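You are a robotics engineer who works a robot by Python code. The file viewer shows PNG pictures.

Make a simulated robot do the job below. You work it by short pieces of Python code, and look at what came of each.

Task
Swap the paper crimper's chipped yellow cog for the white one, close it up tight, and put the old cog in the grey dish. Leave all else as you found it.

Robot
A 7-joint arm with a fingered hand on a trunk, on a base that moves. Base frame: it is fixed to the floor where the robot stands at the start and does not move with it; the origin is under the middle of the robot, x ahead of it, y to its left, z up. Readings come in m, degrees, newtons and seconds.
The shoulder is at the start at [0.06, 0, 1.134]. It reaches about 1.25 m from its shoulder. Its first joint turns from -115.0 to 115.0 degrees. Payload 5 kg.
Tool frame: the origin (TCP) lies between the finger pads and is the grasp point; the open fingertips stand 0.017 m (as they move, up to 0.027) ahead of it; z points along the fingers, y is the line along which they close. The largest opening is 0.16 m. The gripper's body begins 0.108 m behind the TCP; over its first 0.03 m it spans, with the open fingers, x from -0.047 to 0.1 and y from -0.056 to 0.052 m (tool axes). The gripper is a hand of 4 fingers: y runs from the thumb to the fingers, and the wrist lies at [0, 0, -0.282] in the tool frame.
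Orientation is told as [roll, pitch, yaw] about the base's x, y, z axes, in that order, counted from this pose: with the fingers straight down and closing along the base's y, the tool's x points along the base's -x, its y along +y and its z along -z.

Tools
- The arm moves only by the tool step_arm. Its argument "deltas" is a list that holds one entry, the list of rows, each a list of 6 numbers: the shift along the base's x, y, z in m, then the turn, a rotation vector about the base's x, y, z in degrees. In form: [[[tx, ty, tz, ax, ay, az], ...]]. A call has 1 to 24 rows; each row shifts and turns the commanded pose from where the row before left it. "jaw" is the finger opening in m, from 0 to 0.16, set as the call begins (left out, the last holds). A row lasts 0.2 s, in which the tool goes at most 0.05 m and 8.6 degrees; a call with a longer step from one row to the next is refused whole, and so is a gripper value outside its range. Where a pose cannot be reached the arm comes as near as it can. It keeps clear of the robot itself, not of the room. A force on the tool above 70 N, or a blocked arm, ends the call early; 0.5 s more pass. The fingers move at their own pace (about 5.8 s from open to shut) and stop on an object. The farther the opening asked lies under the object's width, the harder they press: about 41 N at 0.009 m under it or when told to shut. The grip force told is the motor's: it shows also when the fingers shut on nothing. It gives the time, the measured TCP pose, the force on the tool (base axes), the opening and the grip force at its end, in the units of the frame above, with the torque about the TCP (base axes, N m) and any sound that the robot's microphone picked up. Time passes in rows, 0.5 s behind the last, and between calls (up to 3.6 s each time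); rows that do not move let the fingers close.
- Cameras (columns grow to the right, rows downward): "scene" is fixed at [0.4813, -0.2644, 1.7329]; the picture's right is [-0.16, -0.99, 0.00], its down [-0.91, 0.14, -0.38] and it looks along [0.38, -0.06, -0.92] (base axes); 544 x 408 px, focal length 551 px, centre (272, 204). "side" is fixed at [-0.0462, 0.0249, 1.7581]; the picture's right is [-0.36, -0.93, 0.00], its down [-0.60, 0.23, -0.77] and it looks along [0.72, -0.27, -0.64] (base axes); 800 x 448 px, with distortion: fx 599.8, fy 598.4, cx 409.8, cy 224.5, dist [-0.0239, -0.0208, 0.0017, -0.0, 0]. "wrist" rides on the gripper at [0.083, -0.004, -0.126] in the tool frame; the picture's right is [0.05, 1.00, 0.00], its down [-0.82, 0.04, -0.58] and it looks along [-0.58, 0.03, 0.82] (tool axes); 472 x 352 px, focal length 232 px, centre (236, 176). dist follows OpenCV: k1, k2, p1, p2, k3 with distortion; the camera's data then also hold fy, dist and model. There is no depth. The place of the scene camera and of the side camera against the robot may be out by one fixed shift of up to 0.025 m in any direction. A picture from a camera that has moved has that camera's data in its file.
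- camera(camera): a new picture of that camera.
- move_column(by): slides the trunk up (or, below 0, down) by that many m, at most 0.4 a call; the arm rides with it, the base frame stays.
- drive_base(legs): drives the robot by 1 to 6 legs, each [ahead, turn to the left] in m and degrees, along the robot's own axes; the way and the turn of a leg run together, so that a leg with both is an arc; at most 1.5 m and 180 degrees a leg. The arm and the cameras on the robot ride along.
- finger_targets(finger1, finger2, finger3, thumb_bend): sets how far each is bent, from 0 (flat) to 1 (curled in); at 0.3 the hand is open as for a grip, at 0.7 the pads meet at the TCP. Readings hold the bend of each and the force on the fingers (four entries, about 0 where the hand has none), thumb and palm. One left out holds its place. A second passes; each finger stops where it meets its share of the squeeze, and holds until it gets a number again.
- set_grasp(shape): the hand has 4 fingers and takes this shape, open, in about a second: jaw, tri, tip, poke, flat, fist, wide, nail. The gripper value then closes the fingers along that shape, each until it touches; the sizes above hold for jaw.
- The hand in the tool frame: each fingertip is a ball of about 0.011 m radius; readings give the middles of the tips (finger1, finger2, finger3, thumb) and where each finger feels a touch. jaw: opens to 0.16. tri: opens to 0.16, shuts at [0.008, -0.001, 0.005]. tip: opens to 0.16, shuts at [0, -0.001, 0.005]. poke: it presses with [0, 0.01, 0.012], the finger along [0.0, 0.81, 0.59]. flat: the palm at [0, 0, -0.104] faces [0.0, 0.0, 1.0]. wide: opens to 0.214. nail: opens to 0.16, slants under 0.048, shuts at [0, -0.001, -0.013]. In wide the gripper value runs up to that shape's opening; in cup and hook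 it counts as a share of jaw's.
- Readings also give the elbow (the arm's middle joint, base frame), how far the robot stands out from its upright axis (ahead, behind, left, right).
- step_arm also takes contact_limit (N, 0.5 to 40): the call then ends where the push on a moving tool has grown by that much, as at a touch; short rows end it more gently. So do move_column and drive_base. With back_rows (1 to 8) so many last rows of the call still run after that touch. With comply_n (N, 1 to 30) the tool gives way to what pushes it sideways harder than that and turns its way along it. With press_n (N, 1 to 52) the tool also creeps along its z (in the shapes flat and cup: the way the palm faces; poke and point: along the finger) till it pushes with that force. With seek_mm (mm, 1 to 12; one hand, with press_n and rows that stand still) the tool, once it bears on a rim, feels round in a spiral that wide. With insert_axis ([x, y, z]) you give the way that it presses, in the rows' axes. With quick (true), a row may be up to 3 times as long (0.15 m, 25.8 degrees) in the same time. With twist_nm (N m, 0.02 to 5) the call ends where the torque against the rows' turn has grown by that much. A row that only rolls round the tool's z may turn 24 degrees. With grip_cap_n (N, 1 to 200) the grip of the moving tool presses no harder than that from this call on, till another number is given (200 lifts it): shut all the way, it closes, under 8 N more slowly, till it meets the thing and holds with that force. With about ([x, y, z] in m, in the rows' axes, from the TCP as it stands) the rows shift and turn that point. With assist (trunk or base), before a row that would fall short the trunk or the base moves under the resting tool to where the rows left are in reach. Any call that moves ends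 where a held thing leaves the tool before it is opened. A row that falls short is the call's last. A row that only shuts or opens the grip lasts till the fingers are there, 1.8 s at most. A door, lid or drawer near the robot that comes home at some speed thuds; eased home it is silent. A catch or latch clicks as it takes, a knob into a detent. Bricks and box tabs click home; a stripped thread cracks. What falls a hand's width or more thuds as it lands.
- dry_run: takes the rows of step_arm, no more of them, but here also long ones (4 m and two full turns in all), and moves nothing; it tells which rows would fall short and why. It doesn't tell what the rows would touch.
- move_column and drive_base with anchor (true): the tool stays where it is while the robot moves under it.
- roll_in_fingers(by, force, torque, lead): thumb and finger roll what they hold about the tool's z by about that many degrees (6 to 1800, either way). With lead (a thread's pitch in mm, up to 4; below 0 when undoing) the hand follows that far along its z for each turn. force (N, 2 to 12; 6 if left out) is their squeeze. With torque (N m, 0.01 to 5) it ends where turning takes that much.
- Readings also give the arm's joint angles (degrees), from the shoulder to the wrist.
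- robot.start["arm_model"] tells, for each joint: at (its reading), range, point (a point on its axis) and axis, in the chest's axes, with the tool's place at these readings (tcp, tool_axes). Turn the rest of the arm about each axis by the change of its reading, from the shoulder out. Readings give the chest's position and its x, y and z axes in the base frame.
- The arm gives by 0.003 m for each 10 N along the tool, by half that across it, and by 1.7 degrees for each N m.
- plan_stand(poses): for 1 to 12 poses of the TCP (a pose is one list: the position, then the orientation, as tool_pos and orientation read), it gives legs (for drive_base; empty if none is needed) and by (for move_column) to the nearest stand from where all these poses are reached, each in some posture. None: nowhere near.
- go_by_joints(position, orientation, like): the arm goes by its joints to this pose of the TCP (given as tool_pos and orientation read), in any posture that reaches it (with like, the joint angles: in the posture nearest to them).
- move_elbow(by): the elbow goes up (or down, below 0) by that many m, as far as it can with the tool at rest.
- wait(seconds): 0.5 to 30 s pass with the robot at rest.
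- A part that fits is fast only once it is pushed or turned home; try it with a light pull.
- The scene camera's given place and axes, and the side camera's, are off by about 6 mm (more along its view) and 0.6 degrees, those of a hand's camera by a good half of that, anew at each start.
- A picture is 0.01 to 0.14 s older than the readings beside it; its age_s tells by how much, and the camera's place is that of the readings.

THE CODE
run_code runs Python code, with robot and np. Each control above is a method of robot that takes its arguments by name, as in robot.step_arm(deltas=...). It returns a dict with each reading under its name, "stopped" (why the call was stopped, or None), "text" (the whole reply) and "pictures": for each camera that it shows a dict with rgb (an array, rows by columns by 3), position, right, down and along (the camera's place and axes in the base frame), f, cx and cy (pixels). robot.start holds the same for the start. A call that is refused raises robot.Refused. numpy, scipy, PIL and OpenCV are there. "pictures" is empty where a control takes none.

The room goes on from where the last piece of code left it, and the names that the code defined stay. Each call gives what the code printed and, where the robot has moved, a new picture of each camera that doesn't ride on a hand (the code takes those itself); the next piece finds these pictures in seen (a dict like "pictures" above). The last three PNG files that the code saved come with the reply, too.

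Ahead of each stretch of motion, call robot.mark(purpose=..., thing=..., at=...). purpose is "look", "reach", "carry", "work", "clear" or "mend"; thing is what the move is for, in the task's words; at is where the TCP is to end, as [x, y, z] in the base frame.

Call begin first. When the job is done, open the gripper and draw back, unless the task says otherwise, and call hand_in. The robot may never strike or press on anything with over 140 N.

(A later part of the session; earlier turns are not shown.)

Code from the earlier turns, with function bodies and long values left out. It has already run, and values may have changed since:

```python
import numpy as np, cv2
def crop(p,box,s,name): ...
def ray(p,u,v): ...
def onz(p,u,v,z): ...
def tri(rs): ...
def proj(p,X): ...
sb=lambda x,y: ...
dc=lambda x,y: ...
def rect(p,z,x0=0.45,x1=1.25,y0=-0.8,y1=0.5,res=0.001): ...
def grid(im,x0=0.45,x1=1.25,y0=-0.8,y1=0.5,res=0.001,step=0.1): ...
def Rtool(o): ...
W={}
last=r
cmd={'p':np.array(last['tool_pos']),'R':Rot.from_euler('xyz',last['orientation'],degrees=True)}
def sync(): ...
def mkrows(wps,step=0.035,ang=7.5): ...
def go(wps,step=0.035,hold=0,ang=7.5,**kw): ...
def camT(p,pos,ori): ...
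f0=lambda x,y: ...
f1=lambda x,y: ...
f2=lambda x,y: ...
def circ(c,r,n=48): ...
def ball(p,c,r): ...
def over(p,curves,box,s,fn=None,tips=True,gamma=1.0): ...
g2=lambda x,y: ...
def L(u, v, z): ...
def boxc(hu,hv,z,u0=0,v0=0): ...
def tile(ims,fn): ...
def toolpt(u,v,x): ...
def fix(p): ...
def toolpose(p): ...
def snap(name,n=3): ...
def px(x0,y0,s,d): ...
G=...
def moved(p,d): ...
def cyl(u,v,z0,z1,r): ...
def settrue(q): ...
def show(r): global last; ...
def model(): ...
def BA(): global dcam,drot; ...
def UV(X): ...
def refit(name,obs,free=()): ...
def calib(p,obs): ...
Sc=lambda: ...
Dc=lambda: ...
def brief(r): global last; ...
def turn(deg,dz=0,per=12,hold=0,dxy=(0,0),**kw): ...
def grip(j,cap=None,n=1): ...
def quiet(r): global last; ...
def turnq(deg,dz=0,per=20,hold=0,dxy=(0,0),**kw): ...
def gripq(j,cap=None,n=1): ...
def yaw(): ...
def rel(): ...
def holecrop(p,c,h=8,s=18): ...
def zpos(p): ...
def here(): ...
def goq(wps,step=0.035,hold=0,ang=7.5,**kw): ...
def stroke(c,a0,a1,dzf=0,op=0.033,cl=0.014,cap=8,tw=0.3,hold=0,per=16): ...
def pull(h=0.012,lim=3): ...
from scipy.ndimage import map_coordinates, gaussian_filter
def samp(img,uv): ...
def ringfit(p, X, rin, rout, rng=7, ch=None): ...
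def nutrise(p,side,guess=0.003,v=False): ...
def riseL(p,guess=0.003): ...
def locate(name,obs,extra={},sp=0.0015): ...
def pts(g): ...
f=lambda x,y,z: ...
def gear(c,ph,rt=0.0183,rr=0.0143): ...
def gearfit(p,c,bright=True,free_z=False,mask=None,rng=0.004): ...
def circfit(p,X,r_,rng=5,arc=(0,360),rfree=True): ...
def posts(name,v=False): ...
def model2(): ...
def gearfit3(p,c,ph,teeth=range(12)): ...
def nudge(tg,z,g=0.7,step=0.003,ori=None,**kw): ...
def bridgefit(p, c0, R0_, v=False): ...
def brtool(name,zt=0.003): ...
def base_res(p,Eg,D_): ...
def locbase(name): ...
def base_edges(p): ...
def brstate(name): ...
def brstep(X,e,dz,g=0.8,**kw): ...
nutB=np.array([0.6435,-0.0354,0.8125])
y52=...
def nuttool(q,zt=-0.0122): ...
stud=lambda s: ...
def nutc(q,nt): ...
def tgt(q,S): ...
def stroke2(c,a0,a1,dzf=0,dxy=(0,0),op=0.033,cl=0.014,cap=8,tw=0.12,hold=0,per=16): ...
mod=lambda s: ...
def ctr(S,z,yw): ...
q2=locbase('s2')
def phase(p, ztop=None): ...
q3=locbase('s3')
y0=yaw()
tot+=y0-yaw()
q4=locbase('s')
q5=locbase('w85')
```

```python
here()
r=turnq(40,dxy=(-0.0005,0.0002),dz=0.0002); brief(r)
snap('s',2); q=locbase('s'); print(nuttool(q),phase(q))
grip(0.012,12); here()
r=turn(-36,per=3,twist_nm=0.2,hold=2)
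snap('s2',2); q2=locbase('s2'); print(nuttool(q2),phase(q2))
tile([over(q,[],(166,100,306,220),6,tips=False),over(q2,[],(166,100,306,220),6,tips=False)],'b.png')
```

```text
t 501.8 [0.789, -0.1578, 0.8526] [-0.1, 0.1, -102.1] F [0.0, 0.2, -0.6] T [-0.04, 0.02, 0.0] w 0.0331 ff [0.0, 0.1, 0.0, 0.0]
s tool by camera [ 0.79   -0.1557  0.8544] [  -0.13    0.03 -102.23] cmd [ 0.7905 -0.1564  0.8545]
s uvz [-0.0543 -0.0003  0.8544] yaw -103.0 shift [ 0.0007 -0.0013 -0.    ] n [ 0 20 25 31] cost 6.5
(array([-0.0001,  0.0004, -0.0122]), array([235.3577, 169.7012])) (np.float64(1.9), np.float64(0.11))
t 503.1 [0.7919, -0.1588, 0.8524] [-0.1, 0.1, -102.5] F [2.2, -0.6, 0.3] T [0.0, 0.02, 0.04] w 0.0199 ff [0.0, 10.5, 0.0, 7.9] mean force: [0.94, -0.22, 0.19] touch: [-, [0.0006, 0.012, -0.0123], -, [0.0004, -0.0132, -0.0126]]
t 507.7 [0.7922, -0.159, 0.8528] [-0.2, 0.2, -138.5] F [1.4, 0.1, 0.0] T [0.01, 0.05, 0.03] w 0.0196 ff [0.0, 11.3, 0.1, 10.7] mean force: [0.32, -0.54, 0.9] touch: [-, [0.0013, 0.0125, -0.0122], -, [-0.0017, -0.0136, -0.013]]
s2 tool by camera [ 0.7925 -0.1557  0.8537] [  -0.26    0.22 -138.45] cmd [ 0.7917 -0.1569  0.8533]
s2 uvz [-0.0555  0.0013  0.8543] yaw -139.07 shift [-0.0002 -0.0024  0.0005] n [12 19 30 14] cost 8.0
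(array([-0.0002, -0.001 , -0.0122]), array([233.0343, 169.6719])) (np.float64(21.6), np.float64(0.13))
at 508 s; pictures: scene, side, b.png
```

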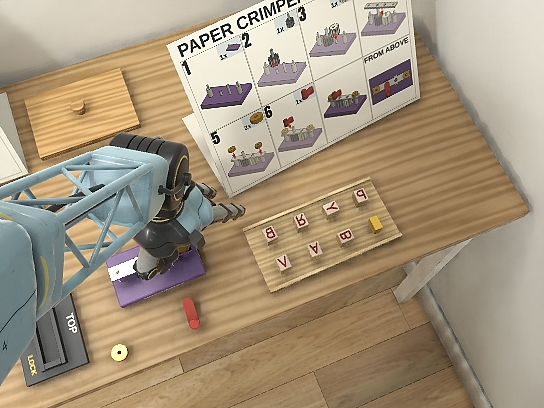

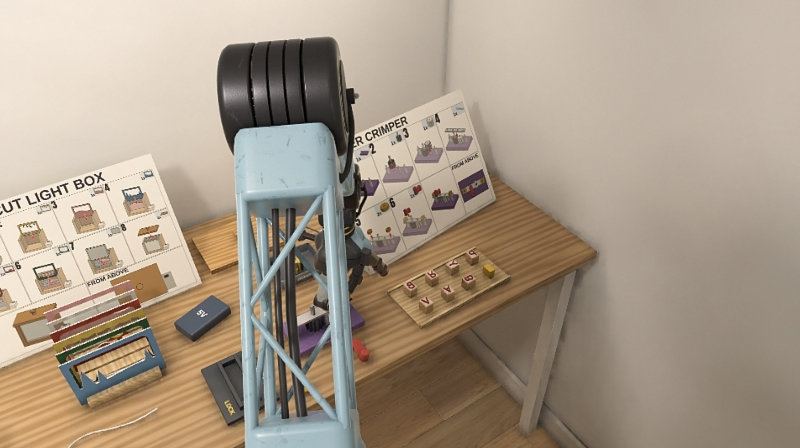

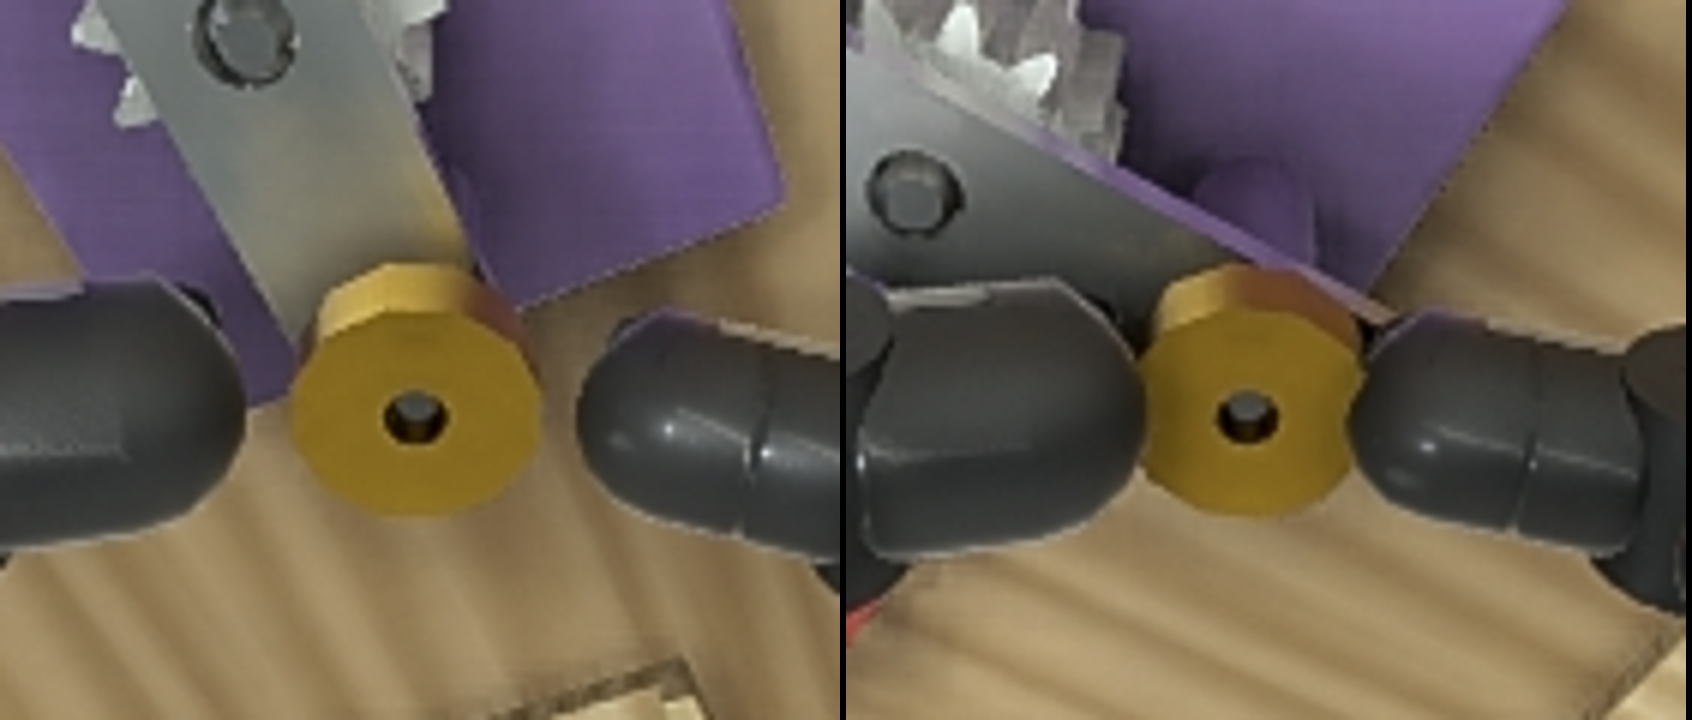

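```python
print(r['text']); print(list(r.keys()))
print(phase(W['s2']),phase(W['s']))
tile([over(q,[],(196,130,276,200),11,tips=False),over(q2,[],(196,130,276,200),11,tips=False)],'b.png')
```

```text
time_s: 507.7
tool_pos: [0.7922, -0.159, 0.8528]
orientation: [-0.2, 0.2, -138.5]
contact_force: [1.4, 0.1, 0.0]
mean force: [0.32, -0.54, 0.9]
ft_torque: [0.01, 0.05, 0.03]
gripper_width: 0.0196
grip_force: 11.8
shape: nail
bend: [0.23, 0.71, 0.17, 0.55]
finger forces: [0.0, 11.3, 0.1, 0.0, 10.7, 0.0]
fingertips: [[0.0304, 0.1003, 0.0033], [-0.0002, 0.0194, -0.0119], [-0.0298, 0.106, 0.0], [0.0004, -0.0242, -0.0127]]
touch: [-, [0.0013, 0.0125, -0.0122], -, [-0.0017, -0.0136, -0.013]]
joint angles: [33.4, 43.5, -4.3, 98.3, 5.3, 38.5, 28.2]
elbow: [0.4905, -0.0561, 1.4702]
joints allow a turn about the tool's z of: [180.0, -250.0]
trunk travel left (down, up): [-0.492, 0.498]
robot x, y, heading: [0.0726, 0.0118, 20.2]
stands out: [0.719, 0.31, 0.35, 0.538]
chest position: [0.069, 0.0113, 1.1377]
chest axes: [[0.9374, 0.3481, -0.0001], [-0.3481, 0.9374, 0.0001], [0.0001, -0.0001, 1.0]]
['stopped', 'text', 'time_s', 'tool_pos', 'orientation', 'contact_force', 'mean force', 'ft_torque', 'gripper_width', 'grip_force', 'shape', 'bend', 'finger forces', 'fingertips', 'touch', 'joint angles', 'elbow', "joints allow a turn about the tool's z of", 'trunk travel left (down, up)', 'robot x, y, heading', 'stands out', 'chest position', 'chest axes', 'pictures']
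(np.float64(22.2), np.float64(0.13)) (np.float64(2.7), np.float64(0.11))
at 508 s; pictures: b.png
```

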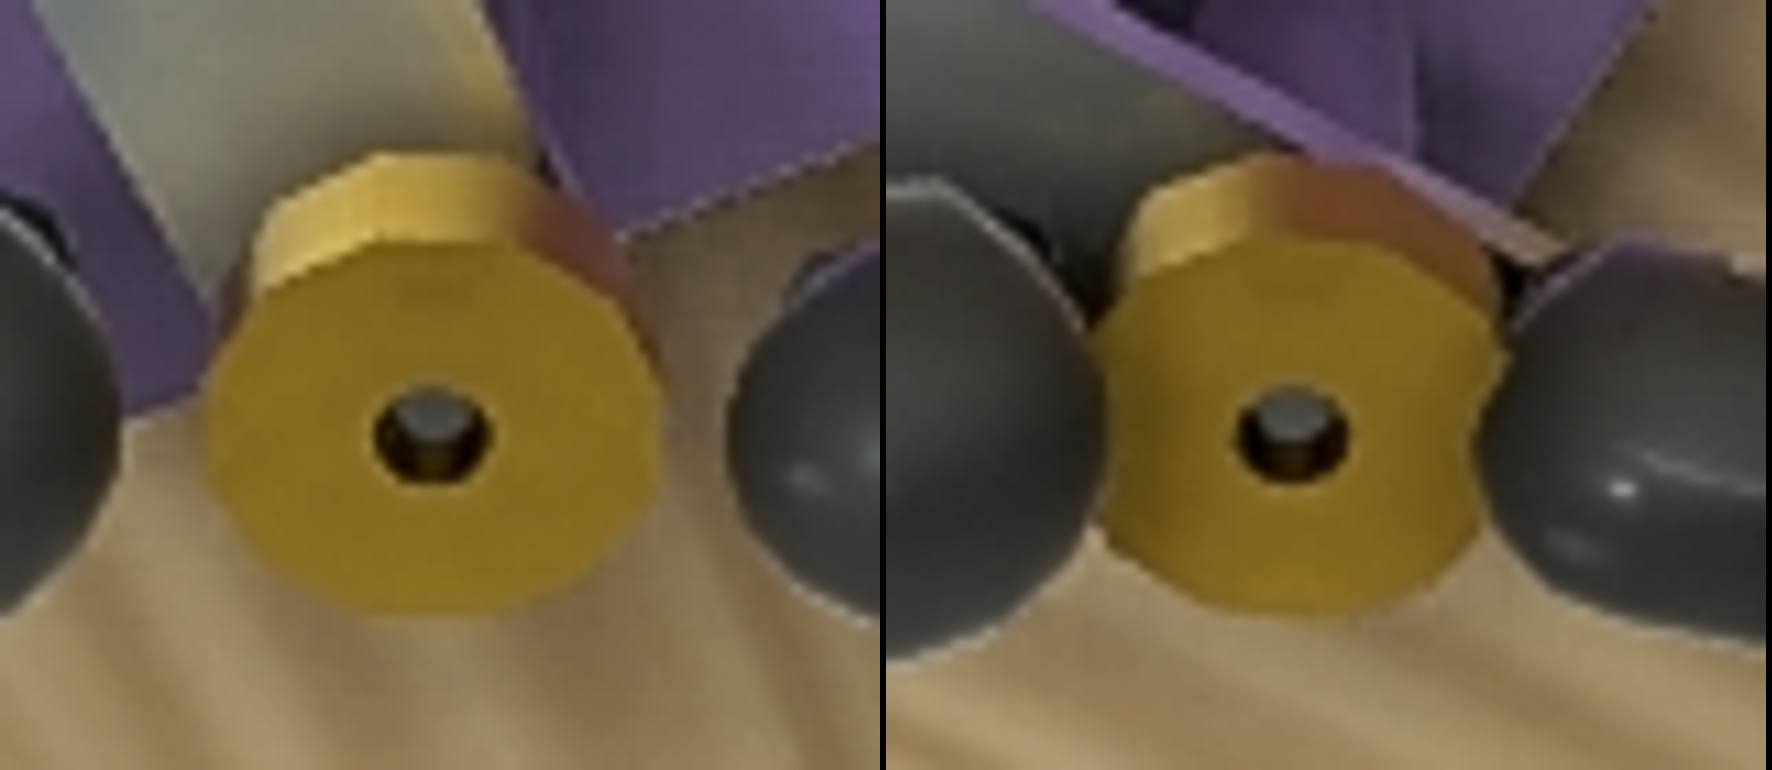

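```python
here()
r=turn(-5,per=2.5,twist_nm=0.2,hold=0)
snap('s3',3); q3=locbase('s3'); print(nuttool(q3),phase(q3))
tile([over(q2,[],(196,130,276,200),11,tips=False),over(q3,[],(196,130,276,200),11,tips=False)],'b.png')
```

```text
t 508.4 [0.7913, -0.1588, 0.8526] [-0.5, 0.2, -143.2] F [0.6, 0.4, 1.2] T [0.08, 0.04, 0.06] w 0.0198 ff [0.0, 11.3, 0.0, 11.3] touch: [-, [-0.0011, 0.011, -0.0113], -, [0.0002, -0.014, -0.0133]]
s3 tool by camera [ 0.7921 -0.1568  0.8536] [  -0.49    0.19 -143.11] cmd [ 0.7923 -0.1569  0.8537]
s3 uvz [-0.056   0.0008  0.8539] yaw -143.62 shift [-0.0004 -0.0019  0.0002] n [15 17 32 11] cost 8.0
(array([ 0.0003, -0.0011, -0.0122]), array([232.9186, 169.0204])) (np.float64(20.2), np.float64(0.15))
at 508 s; pictures: scene, side, b.png
```

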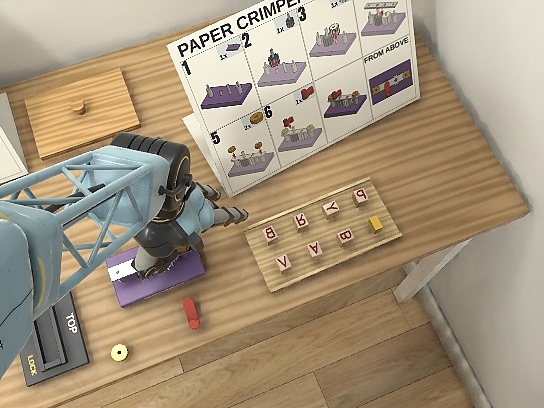

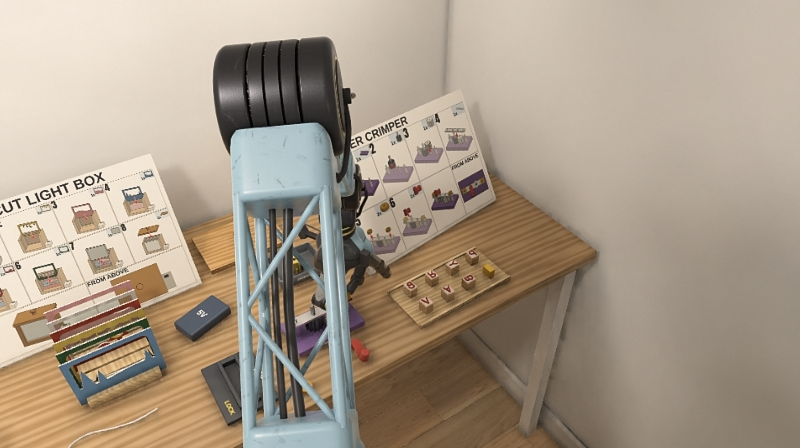

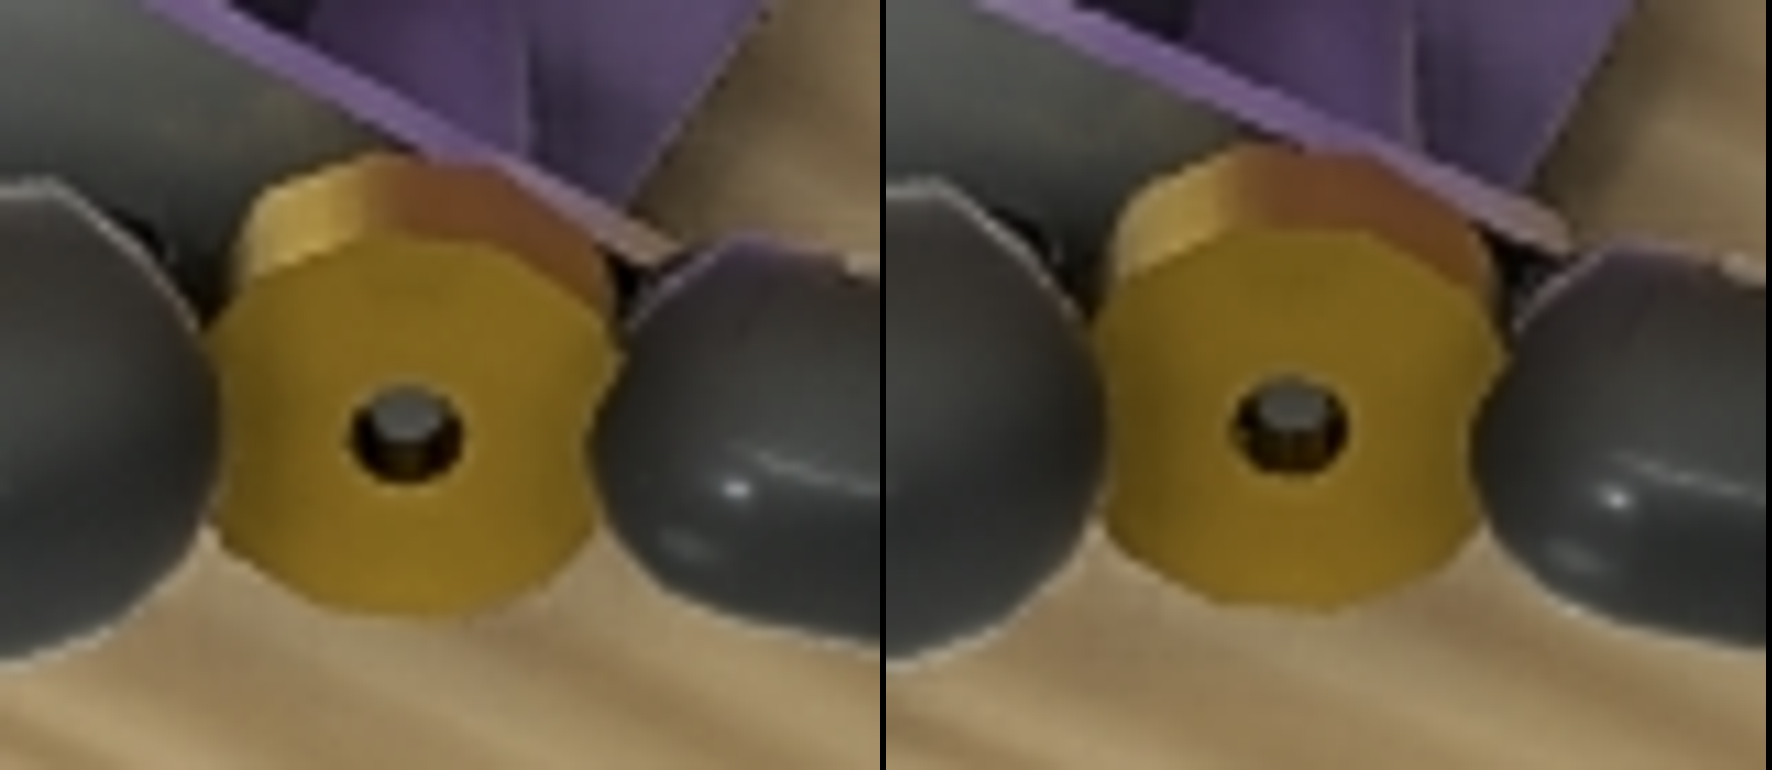

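```python
gripq(0.031); here()
r=turnq(37,dxy=(-0.0010,0.0006),dz=0.0006); brief(r)
snap('s',2); q=locbase('s'); print(nuttool(q),phase(q))
grip(0.008,20,n=3); here()
for i in range(4):
    T0=max(last['ft_torque'][2],0) if i else 0
    r=turn(-8,per=2.7,twist_nm=max(0.05,0.22-T0),hold=0)
    snap('s2',2); ph=phase(W['s2']); print('   hand',round(yaw(),1),'phase',ph,'rel',(ph[0]-last['orientation'][2])%30)
    if r['stopped'] or r['ft_torque'][2]>=0.19 or 'heard' in r['text']: break
tile([over(q,[],(196,130,276,200),11,tips=False),over(W['s2'],[],(196,130,276,200),11,tips=False)],'b.png')
```

```text
t 510.9 [0.7908, -0.1575, 0.8537] [-0.4, 0.2, -106.1] F [-1.0, -0.6, 1.2] T [-0.04, 0.0, 0.01] w 0.0313 ff [0.0, 0.0, 0.1, 0.0]
s tool by camera [ 0.7896 -0.1567  0.8548] [  -0.31   -0.06 -106.02] cmd [ 0.7909 -0.1564  0.854 ]
s uvz [-0.0544 -0.0006  0.8547] yaw -106.82 shift [ 0.0009 -0.0005 -0.0001] n [ 0 21 25 32] cost 10.4
(array([ 0.0003,  0.0006, -0.0122]), array([235.6405, 169.1024])) (np.float64(21.3), np.float64(0.14))
t 512.6 [0.7909, -0.1581, 0.8538] [-0.3, 0.1, -106.5] F [2.3, 0.0, 0.4] T [0.05, 0.08, -0.06] w 0.0206 ff [0.0, 16.3, 0.0, 14.2] mean force: [1.33, -0.57, 0.16] touch: [-, [0.0016, 0.0127, -0.0119], -, [-0.0014, -0.0133, -0.0134]]
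t 513.6 [0.7902, -0.158, 0.8536] [-0.4, 0.2, -114.3] F [3.6, -0.2, 0.4] T [0.03, 0.07, 0.1] w 0.0197 ff [0.0, 17.8, 0.1, 13.9] touch: [-, [0.0003, 0.0132, -0.0119], -, [0.0005, -0.0114, -0.011]]
s2 tool by camera [ 0.7901 -0.1559  0.8551] [  -0.44    0.1  -114.16] cmd [ 0.7902 -0.1564  0.8542]
   hand -114.5 phase (np.float64(22.3), np.float64(0.22)) rel 16.599999999999994
t 514.6 [0.7902, -0.1577, 0.8539] [-0.4, -0.1, -122.1] F [2.4, -1.1, 2.9] T [0.07, 0.13, 0.17] w 0.0191 ff [0.1, 18.8, 0.1, 16.5] touch: [-, [-0.0013, 0.0138, -0.0123], -, [0.0013, -0.0119, -0.0088]]
s2 tool by camera [ 0.7902 -0.1554  0.8556] [  -0.38   -0.17 -122.1 ] cmd [ 0.7902 -0.1564  0.8542]
   hand -122.5 phase (np.float64(17.5), np.float64(0.18)) rel 19.599999999999994
t 515.7 [0.7901, -0.1576, 0.8544] [-0.5, -0.1, -130.1] F [3.4, -1.3, 1.9] T [0.07, 0.13, 0.23] w 0.019 ff [0.0, 19.4, 0.0, 16.4] touch: [-, [-0.0008, 0.0138, -0.0109], -, [0.0023, -0.0125, -0.008]]
s2 tool by camera [ 0.7917 -0.1574  0.8559] [  -0.45   -0.11 -130.1 ] cmd [ 0.7902 -0.1564  0.8542]
   hand -130.5 phase (np.float64(13.5), np.float64(0.17)) rel 23.599999999999994
at 516 s; pictures: scene, side, b.png
```

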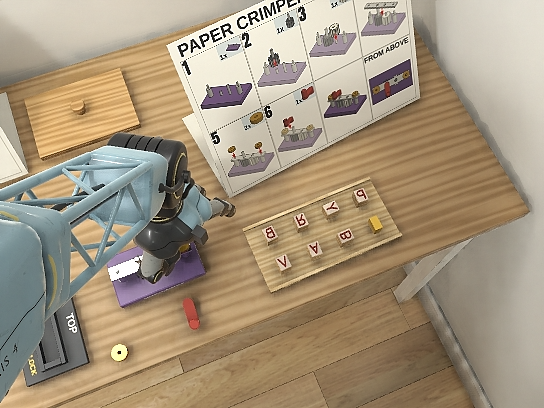

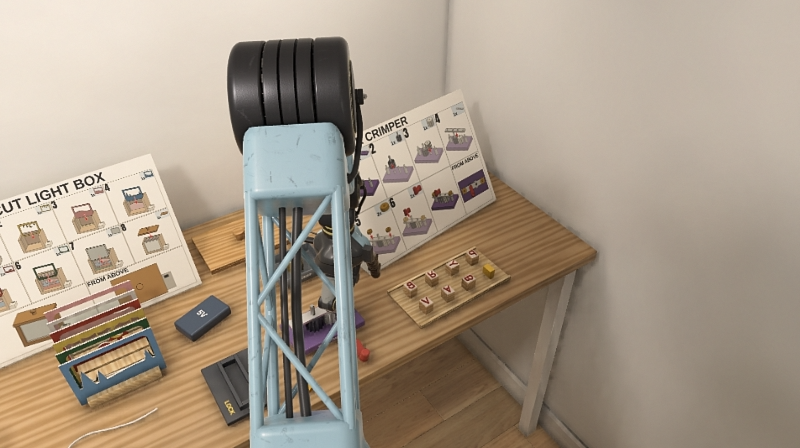

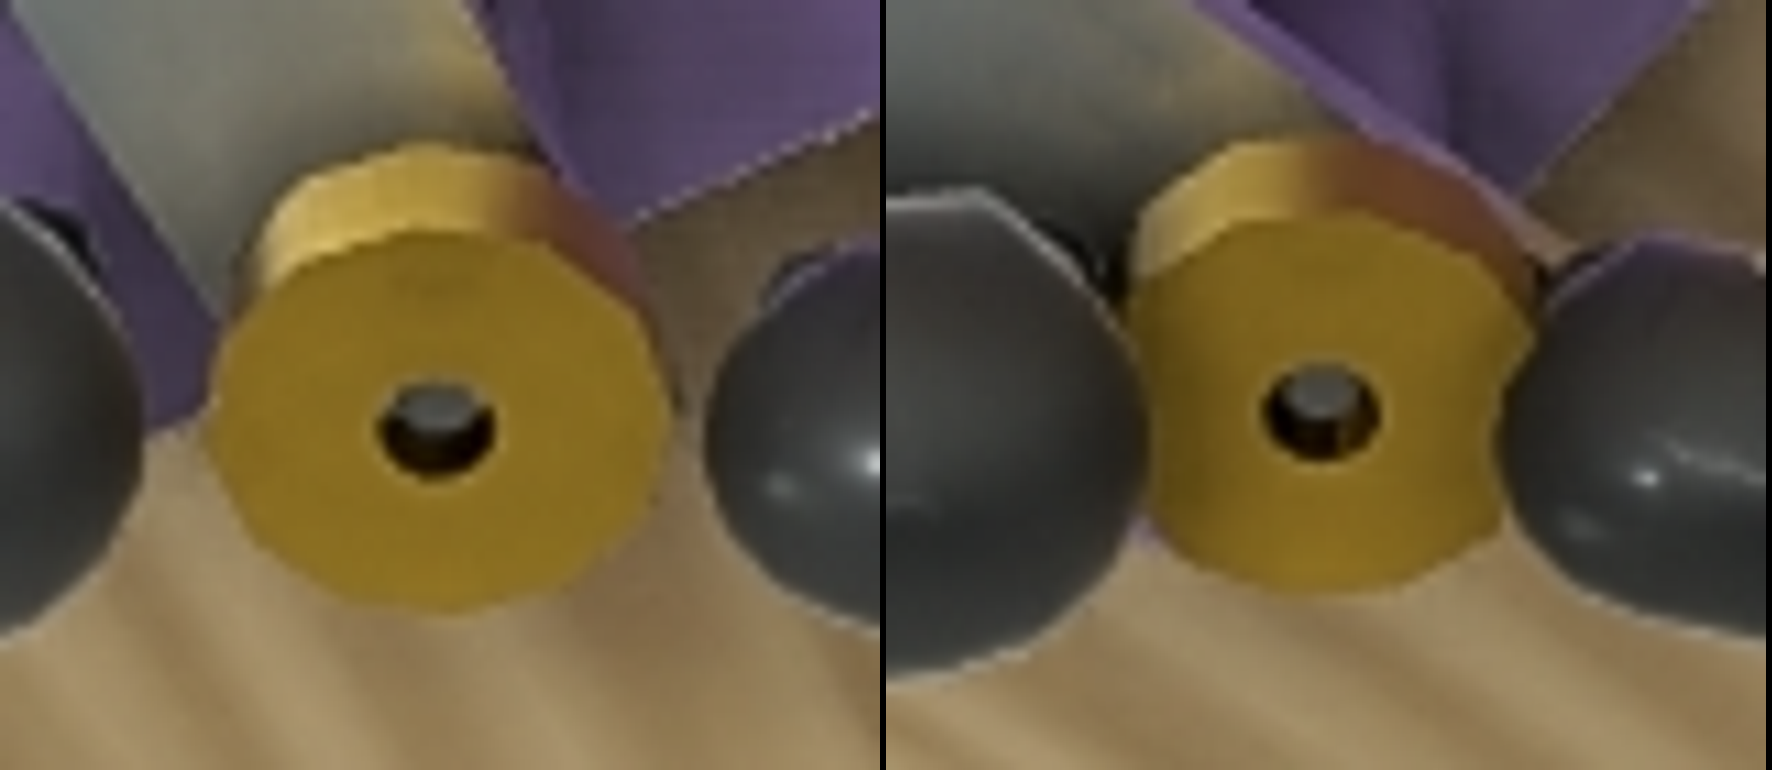

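```python
robot.mark(purpose='clear',thing='thumb nut',at=[0.79,-0.157,0.90])
grip(0.036,8,n=1); snap('w86',3); q=locbase('w86'); print(phase(q))
refit_note=None
here(); c=cmd['p'].copy()
r=goq([(np.r_[c[:2],0.872],[0,0,-118],0.009),(np.r_[c[:2]+[-0.002,0.002],0.905],[0,0,-93],0.012)],ang=8.4); brief(r)
robot.mark(purpose='reach',thing='second thumb nut',at=[0.643,-0.035,0.800])
r=goq([([0.765,-0.14,0.915],[0,0,-60]),([0.715,-0.10,0.912],[0,0,-10]),([0.665,-0.055,0.89],[0,0,40]),([0.645,-0.037,0.855],[0,0,65]),([0.6432,-0.0352,0.826],[0,0,70],0.012)],ang=8.4); brief(r)
snap('w87')
n,_=ringfit(W['w87'],nutB,0.0025,0.004,rng=9); X=onz(W['w87'],*n,0.8125); t,R=toolpose(W['w87']); print(n,X,R.T@(X-t))
tile([over(W['w87'],[circ(X,0.013)],(0,0,472,352),2)],'a.png')
```

```text
t 517.5 [0.7899, -0.1572, 0.8539] [-0.3, 0.0, -130.5] F [0.2, 0.3, -0.9] T [0.02, -0.01, -0.02] w 0.0371 ff [0.0, 0.0, 0.0, 0.1] mean force: [1.19, -0.62, 0.77]
w86 tool by camera [ 0.7886 -0.1548  0.8536] [  -0.38   -0.1  -130.36] cmd [ 0.7902 -0.1564  0.8542]
w86 uvz [-0.0535 -0.0009  0.856 ] yaw -131.19 shift [ 0.0011 -0.002   0.0023] n [ 2 22 27 28] cost 14.8
(np.float64(13.1), np.float64(0.18))
t 519.0 [0.7872, -0.1551, 0.9042] [0.5, 0.0, -93.0] F [-0.2, -0.2, 0.1] T [0.03, 0.0, -0.01] w 0.0366 ff [0.0, 0.1, 0.1, 0.0]
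t 523.8 [0.6441, -0.0366, 0.8266] [0.3, 0.4, 69.8] F [0.7, 0.1, -0.2] T [0.02, 0.03, -0.03] w 0.0366 ff [0.0, 0.1, 0.0, 0.0]
w87 tool by camera [ 0.645  -0.0352  0.8275] [ 0.34  0.36 69.79] cmd [ 0.6432 -0.0352  0.826 ]
[236.0529 146.5572] [ 0.6436 -0.036   0.8125] [0.0011 0.0009 0.015 ]
at 524 s; pictures: scene, side, a.png
```

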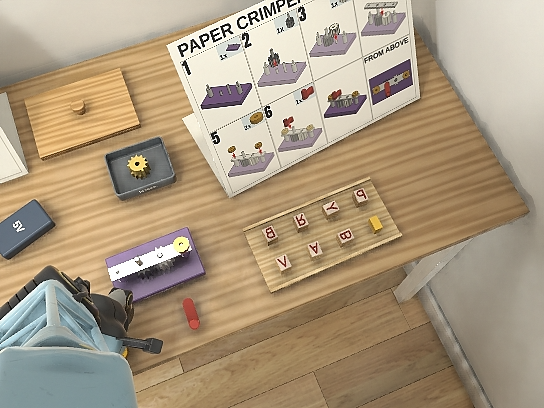

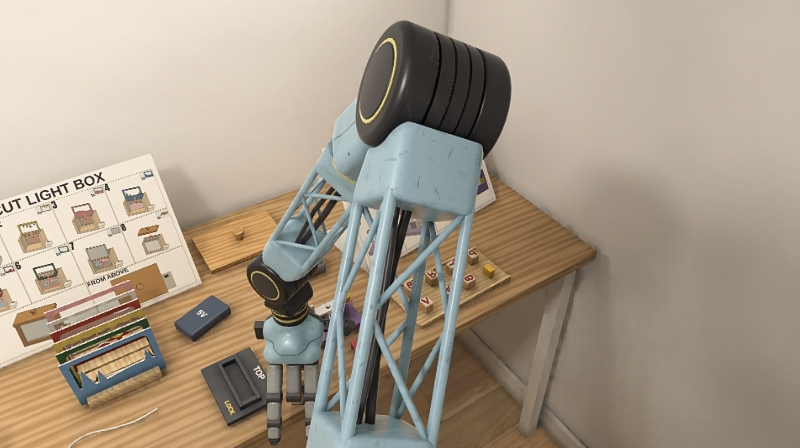

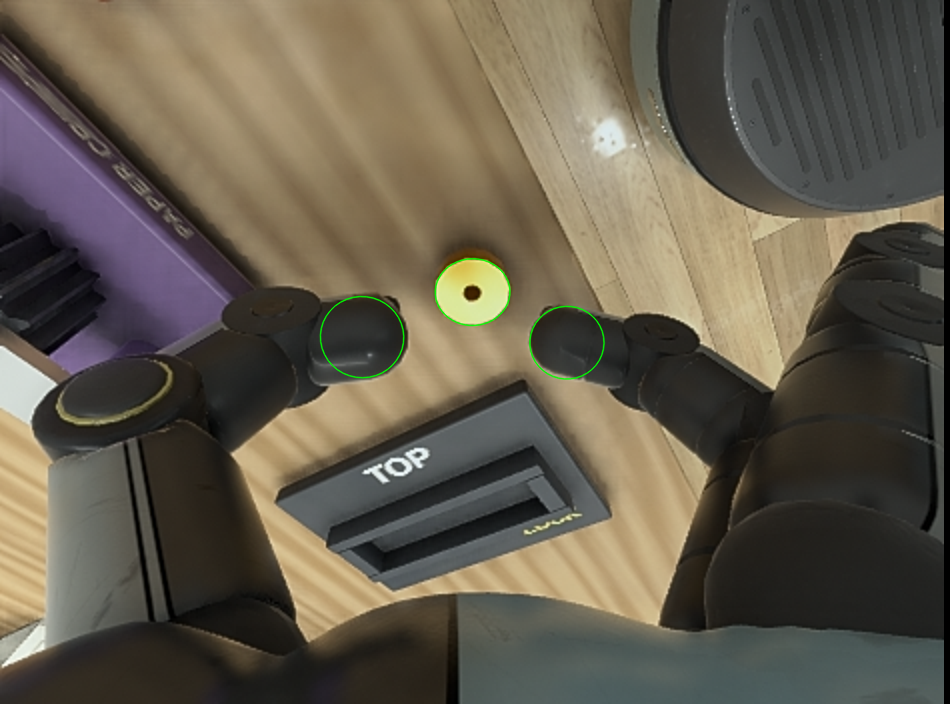

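```python
settrue(W['w87'])
r=goq([(np.r_[X[:2]+[-0.0003,0.0003],0.8000],[0,0,70])],step=0.005,contact_limit=3); brief(r)
snap('w88'); nt,n=nuttool(W['w88']); print(nt,n)
SL=L(G['un'],0,0)
if abs(nt[0])<0.0016 and abs(nt[1]+0.001)<0.003 and last['tool_pos'][2]<0.8015:
    grip(0.014,8); here()
    robot.mark(purpose='carry',thing='second thumb nut',at=[float(SL[0]),float(SL[1]),0.857])
    c=cmd['p'].copy()
    r=goq([(c+[0,0,0.022],None,0.008),([0.648,-0.036,0.862],[0,0,63]),([0.675,-0.04,0.898],[0,0,38]),([0.735,-0.047,0.905],[0,0,-3]),(np.r_[SL[:2],0.897],[0,0,y52+3]),(np.r_[SL[:2],0.881],[0,0,y52],0.01)],step=0.025); brief(r)
    snap('w89'); q=locbase('w89'); nt,n=nuttool(q); print(nt,n,(tgt(q,SL)-cmd['p'])[:2])
    tile([over(q,model(),(0,0,472,352),2)],'b.png')
    tile([over(q,stud(1)+nutc(q,nt)+cyl(G['up'],0,G['zb']+0.0013,G['zs']+0.0013,0.004),(155,100,285,205),7),over(q,[],(155,100,285,205),7,tips=False)],'a.png')
else: tile([over(W['w88'],[],(146,100,326,260),3),over(W['w75'],[],(146,100,326,260),3)],'a.png')
```

```text
t 525.9 [0.6429, -0.0369, 0.7992] [0.1, 0.0, 70.1] F [0.4, 1.0, 1.4] T [-0.01, 0.06, 0.01] w 0.0367 ff [0.0, 1.8, 0.0, 0.0] touch: [-, [0.0028, 0.0226, -0.0008], -, -] stopped in row 6: the force on the tool changed by as much as was asked; the commanded pose now lies on the row's line, as far along as the tool got
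t 525.9 [0.6429, -0.0369, 0.7992] [0.1, 0.0, 70.1] F [0.4, 1.0, 1.4] T [-0.01, 0.06, 0.01] w 0.0367 ff [0.0, 1.8, 0.0, 0.0] touch: [-, [0.0028, 0.0226, -0.0008], -, -] stopped in row 6: the force on the tool changed by as much as was asked; the commanded pose now lies on the row's line, as far along as the tool got
w88 tool by camera [ 0.6436 -0.0363  0.7993] [ 0.08 -0.28 70.26] cmd [ 0.6429 -0.0369  0.7992]
[-0.0005 -0.0005 -0.0122] [233.7808 170.1385]
t 527.0 [0.6426, -0.0374, 0.7977] [0.0, 0.0, 70.1] F [-0.2, 0.6, -0.1] T [-0.02, -0.01, 0.02] w 0.0229 ff [0.1, 4.7, 0.1, 4.7] mean force: [0.14, -0.04, 1.02] touch: [-, [-0.0001, 0.0117, -0.0124], -, [0.0008, -0.0135, -0.0138]]
t 531.6 [0.7628, -0.0513, 0.8804] [-0.1, 0.2, -24.3] F [0.6, 0.2, -0.4] T [-0.03, 0.01, 0.0] w 0.0213 ff [0.0, 5.8, 0.0, 5.8] touch: [-, [0.0001, 0.0117, -0.0116], -, [0.0001, -0.0124, -0.0129]]
w89 tool by camera [ 0.762  -0.05    0.8817] [ -0.11   0.15 -24.32] cmd [ 0.7642 -0.0508  0.881 ]
w89 uvz [ 0.0539 -0.0004  0.8825] yaw -25.23 shift [ 0.0024 -0.0006  0.0008] n [40  7 11 40] cost 6.3
[-0.0006 -0.0002 -0.0122] [234.342  170.3106] [-0.0003  0.0013]
at 532 s; pictures: scene, side, b.png, a.png
```

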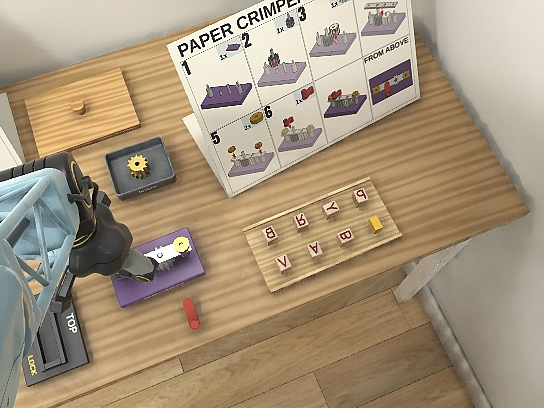

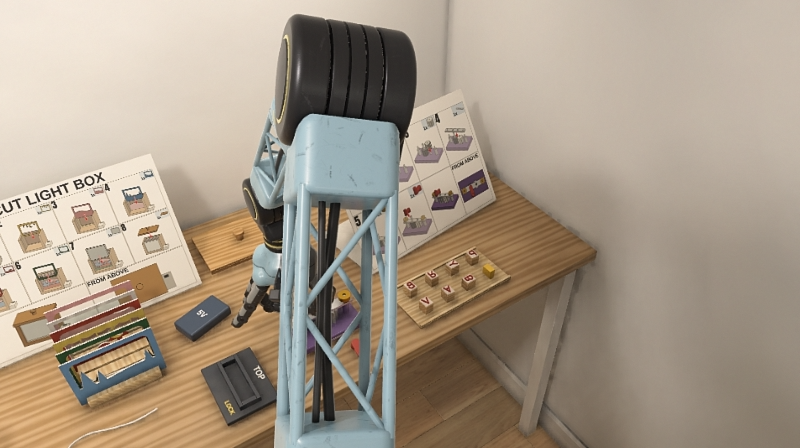

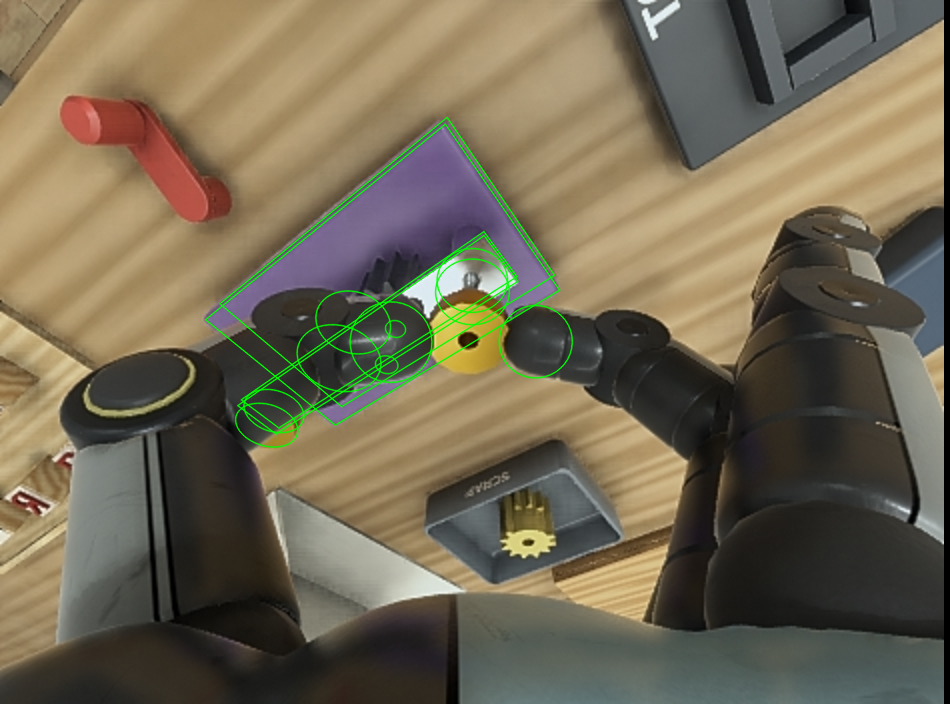

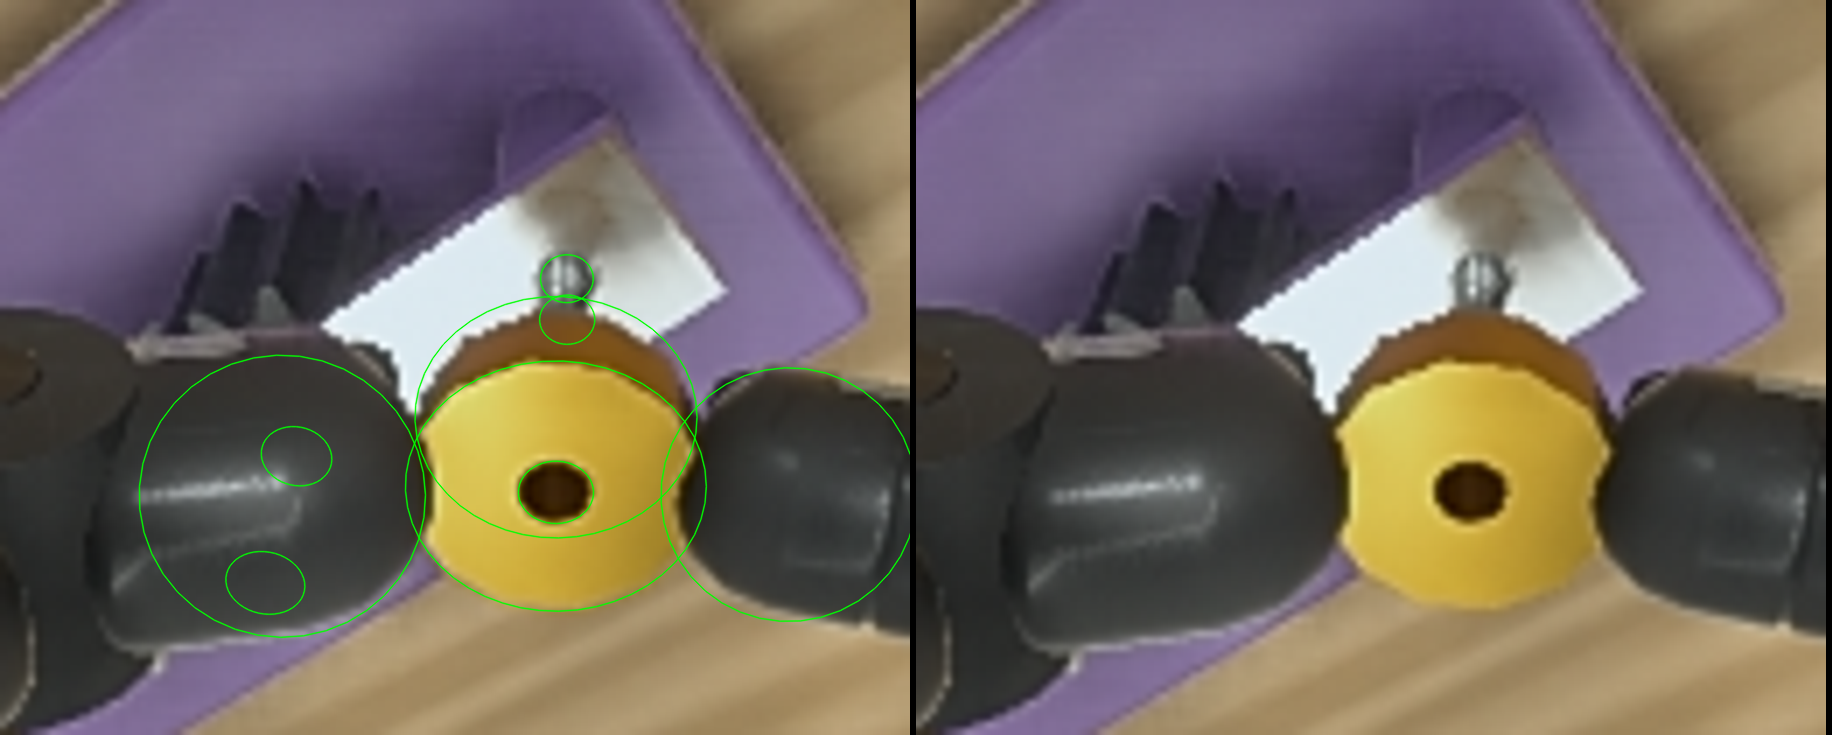

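```python
nt,n=nuttool(q,-0.0127)
nudge(tgt(q,SL),0.8725,g=0.7); snap('w90'); q=locbase('w90'); nt,n=nuttool(q,-0.0127); print(nt,'err',(tgt(q,SL)-cmd['p'])[:2])
nudge(tgt(q,SL),0.8665,g=0.7); snap('w91'); q=locbase('w91'); nt,n=nuttool(q,-0.0127); e=(tgt(q,SL)-cmd['p'])[:2]; print(nt,'err',e)
if np.linalg.norm(e)<0.0016:
    c=cmd['p'].copy()
    r=goq([(np.r_[c[:2]+0.8*e,min(c[2]-0.001,0.8646)],None),(np.r_[c[:2]+0.8*e,0.8565],None)],step=0.0012,contact_limit=3.5,hold=2); brief(r)
    snap('w92'); q=locbase('w92'); nt2,n=nuttool(q,-0.0127); print(nt2,'err',(tgt(q,SL)-cmd['p'])[:2])
tile([over(q,stud(1)+nutc(q,nt)+cyl(G['up'],0,G['zb']+0.0013,G['zs']+0.0013,0.004),(155,100,285,205),7),over(q,[],(155,100,285,205),7,tips=False)],'a.png')
```

```text
t 532.8 [0.7634, -0.0492, 0.8718] [-0.1, 0.1, -24.2] F [-0.3, -0.5, 0.2] T [-0.03, -0.03, 0.0] w 0.0213 ff [0.0, 5.8, 0.1, 5.9] touch: [-, [0.0003, 0.0116, -0.0125], -, [0.0002, -0.0138, -0.013]]
w90 tool by camera [ 0.7621 -0.0499  0.8728] [ -0.16   0.1  -24.22] cmd [ 0.7641 -0.0509  0.8725]
w90 uvz [ 0.0558 -0.0007  0.8739] yaw -25.14 shift [0.0016 0.001  0.0011] n [40  5 14 40] cost 6.5
[-0.0003 -0.0002 -0.0127] err [ 0.0008 -0.0005]
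t 533.7 [0.7635, -0.049, 0.8628] [-0.1, 0.1, -24.2] F [0.5, -0.5, 0.4] T [-0.01, 0.03, -0.03] w 0.0213 ff [0.0, 5.8, 0.1, 5.9] touch: [-, [0.0004, 0.012, -0.0119], -, [0.0001, -0.0128, -0.0128]]
w91 tool by camera [ 0.7646 -0.0486  0.8634] [ -0.11   0.1  -24.11] cmd [ 0.7638 -0.0503  0.8665]
w91 uvz [ 0.0555 -0.0001  0.8662] yaw -25.2 shift [-0.0002 -0.0002  0.0027] n [40  4 17 40] cost 6.4
[-0.0003 -0.0002 -0.0127] err [ 0.0001 -0.0004]
t 536.4 [0.7636, -0.0509, 0.8547] [-0.1, 0.0, -24.2] F [-1.1, 0.5, 1.9] T [-0.02, -0.02, 0.0] w 0.0219 ff [0.1, 6.5, 0.0, 6.7] mean force: [-1.5, 0.67, 1.61] touch: [-, [0.0, 0.0123, -0.0135], -, [-0.0001, -0.013, -0.0137]] stopped in row 11: the force on the tool changed by as much as was asked; the commanded pose now lies on the row's line, as far along as the tool got
t 536.4 [0.7636, -0.0509, 0.8547] [-0.1, 0.0, -24.2] F [-1.1, 0.5, 1.9] T [-0.02, -0.02, 0.0] w 0.0219 ff [0.1, 6.5, 0.0, 6.7] mean force: [-1.5, 0.67, 1.61] touch: [-, [0.0, 0.0123, -0.0135], -, [-0.0001, -0.013, -0.0137]] stopped in row 11: the force on the tool changed by as much as was asked; the commanded pose now lies on the row's line, as far along as the tool got
w92 tool by camera [ 0.7635 -0.0497  0.8552] [ -0.14   0.07 -24.19] cmd [ 0.7636 -0.0509  0.8547]
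w92 uvz [ 0.0548 -0.0003  0.8581] yaw -25.22 shift [0.001  0.0001 0.0029] n [37  3 23 40] cost 5.7
[-0.0003 -0.0001 -0.0127] err [0.0002 0.0004]
at 536 s; pictures: scene, side, a.png
```

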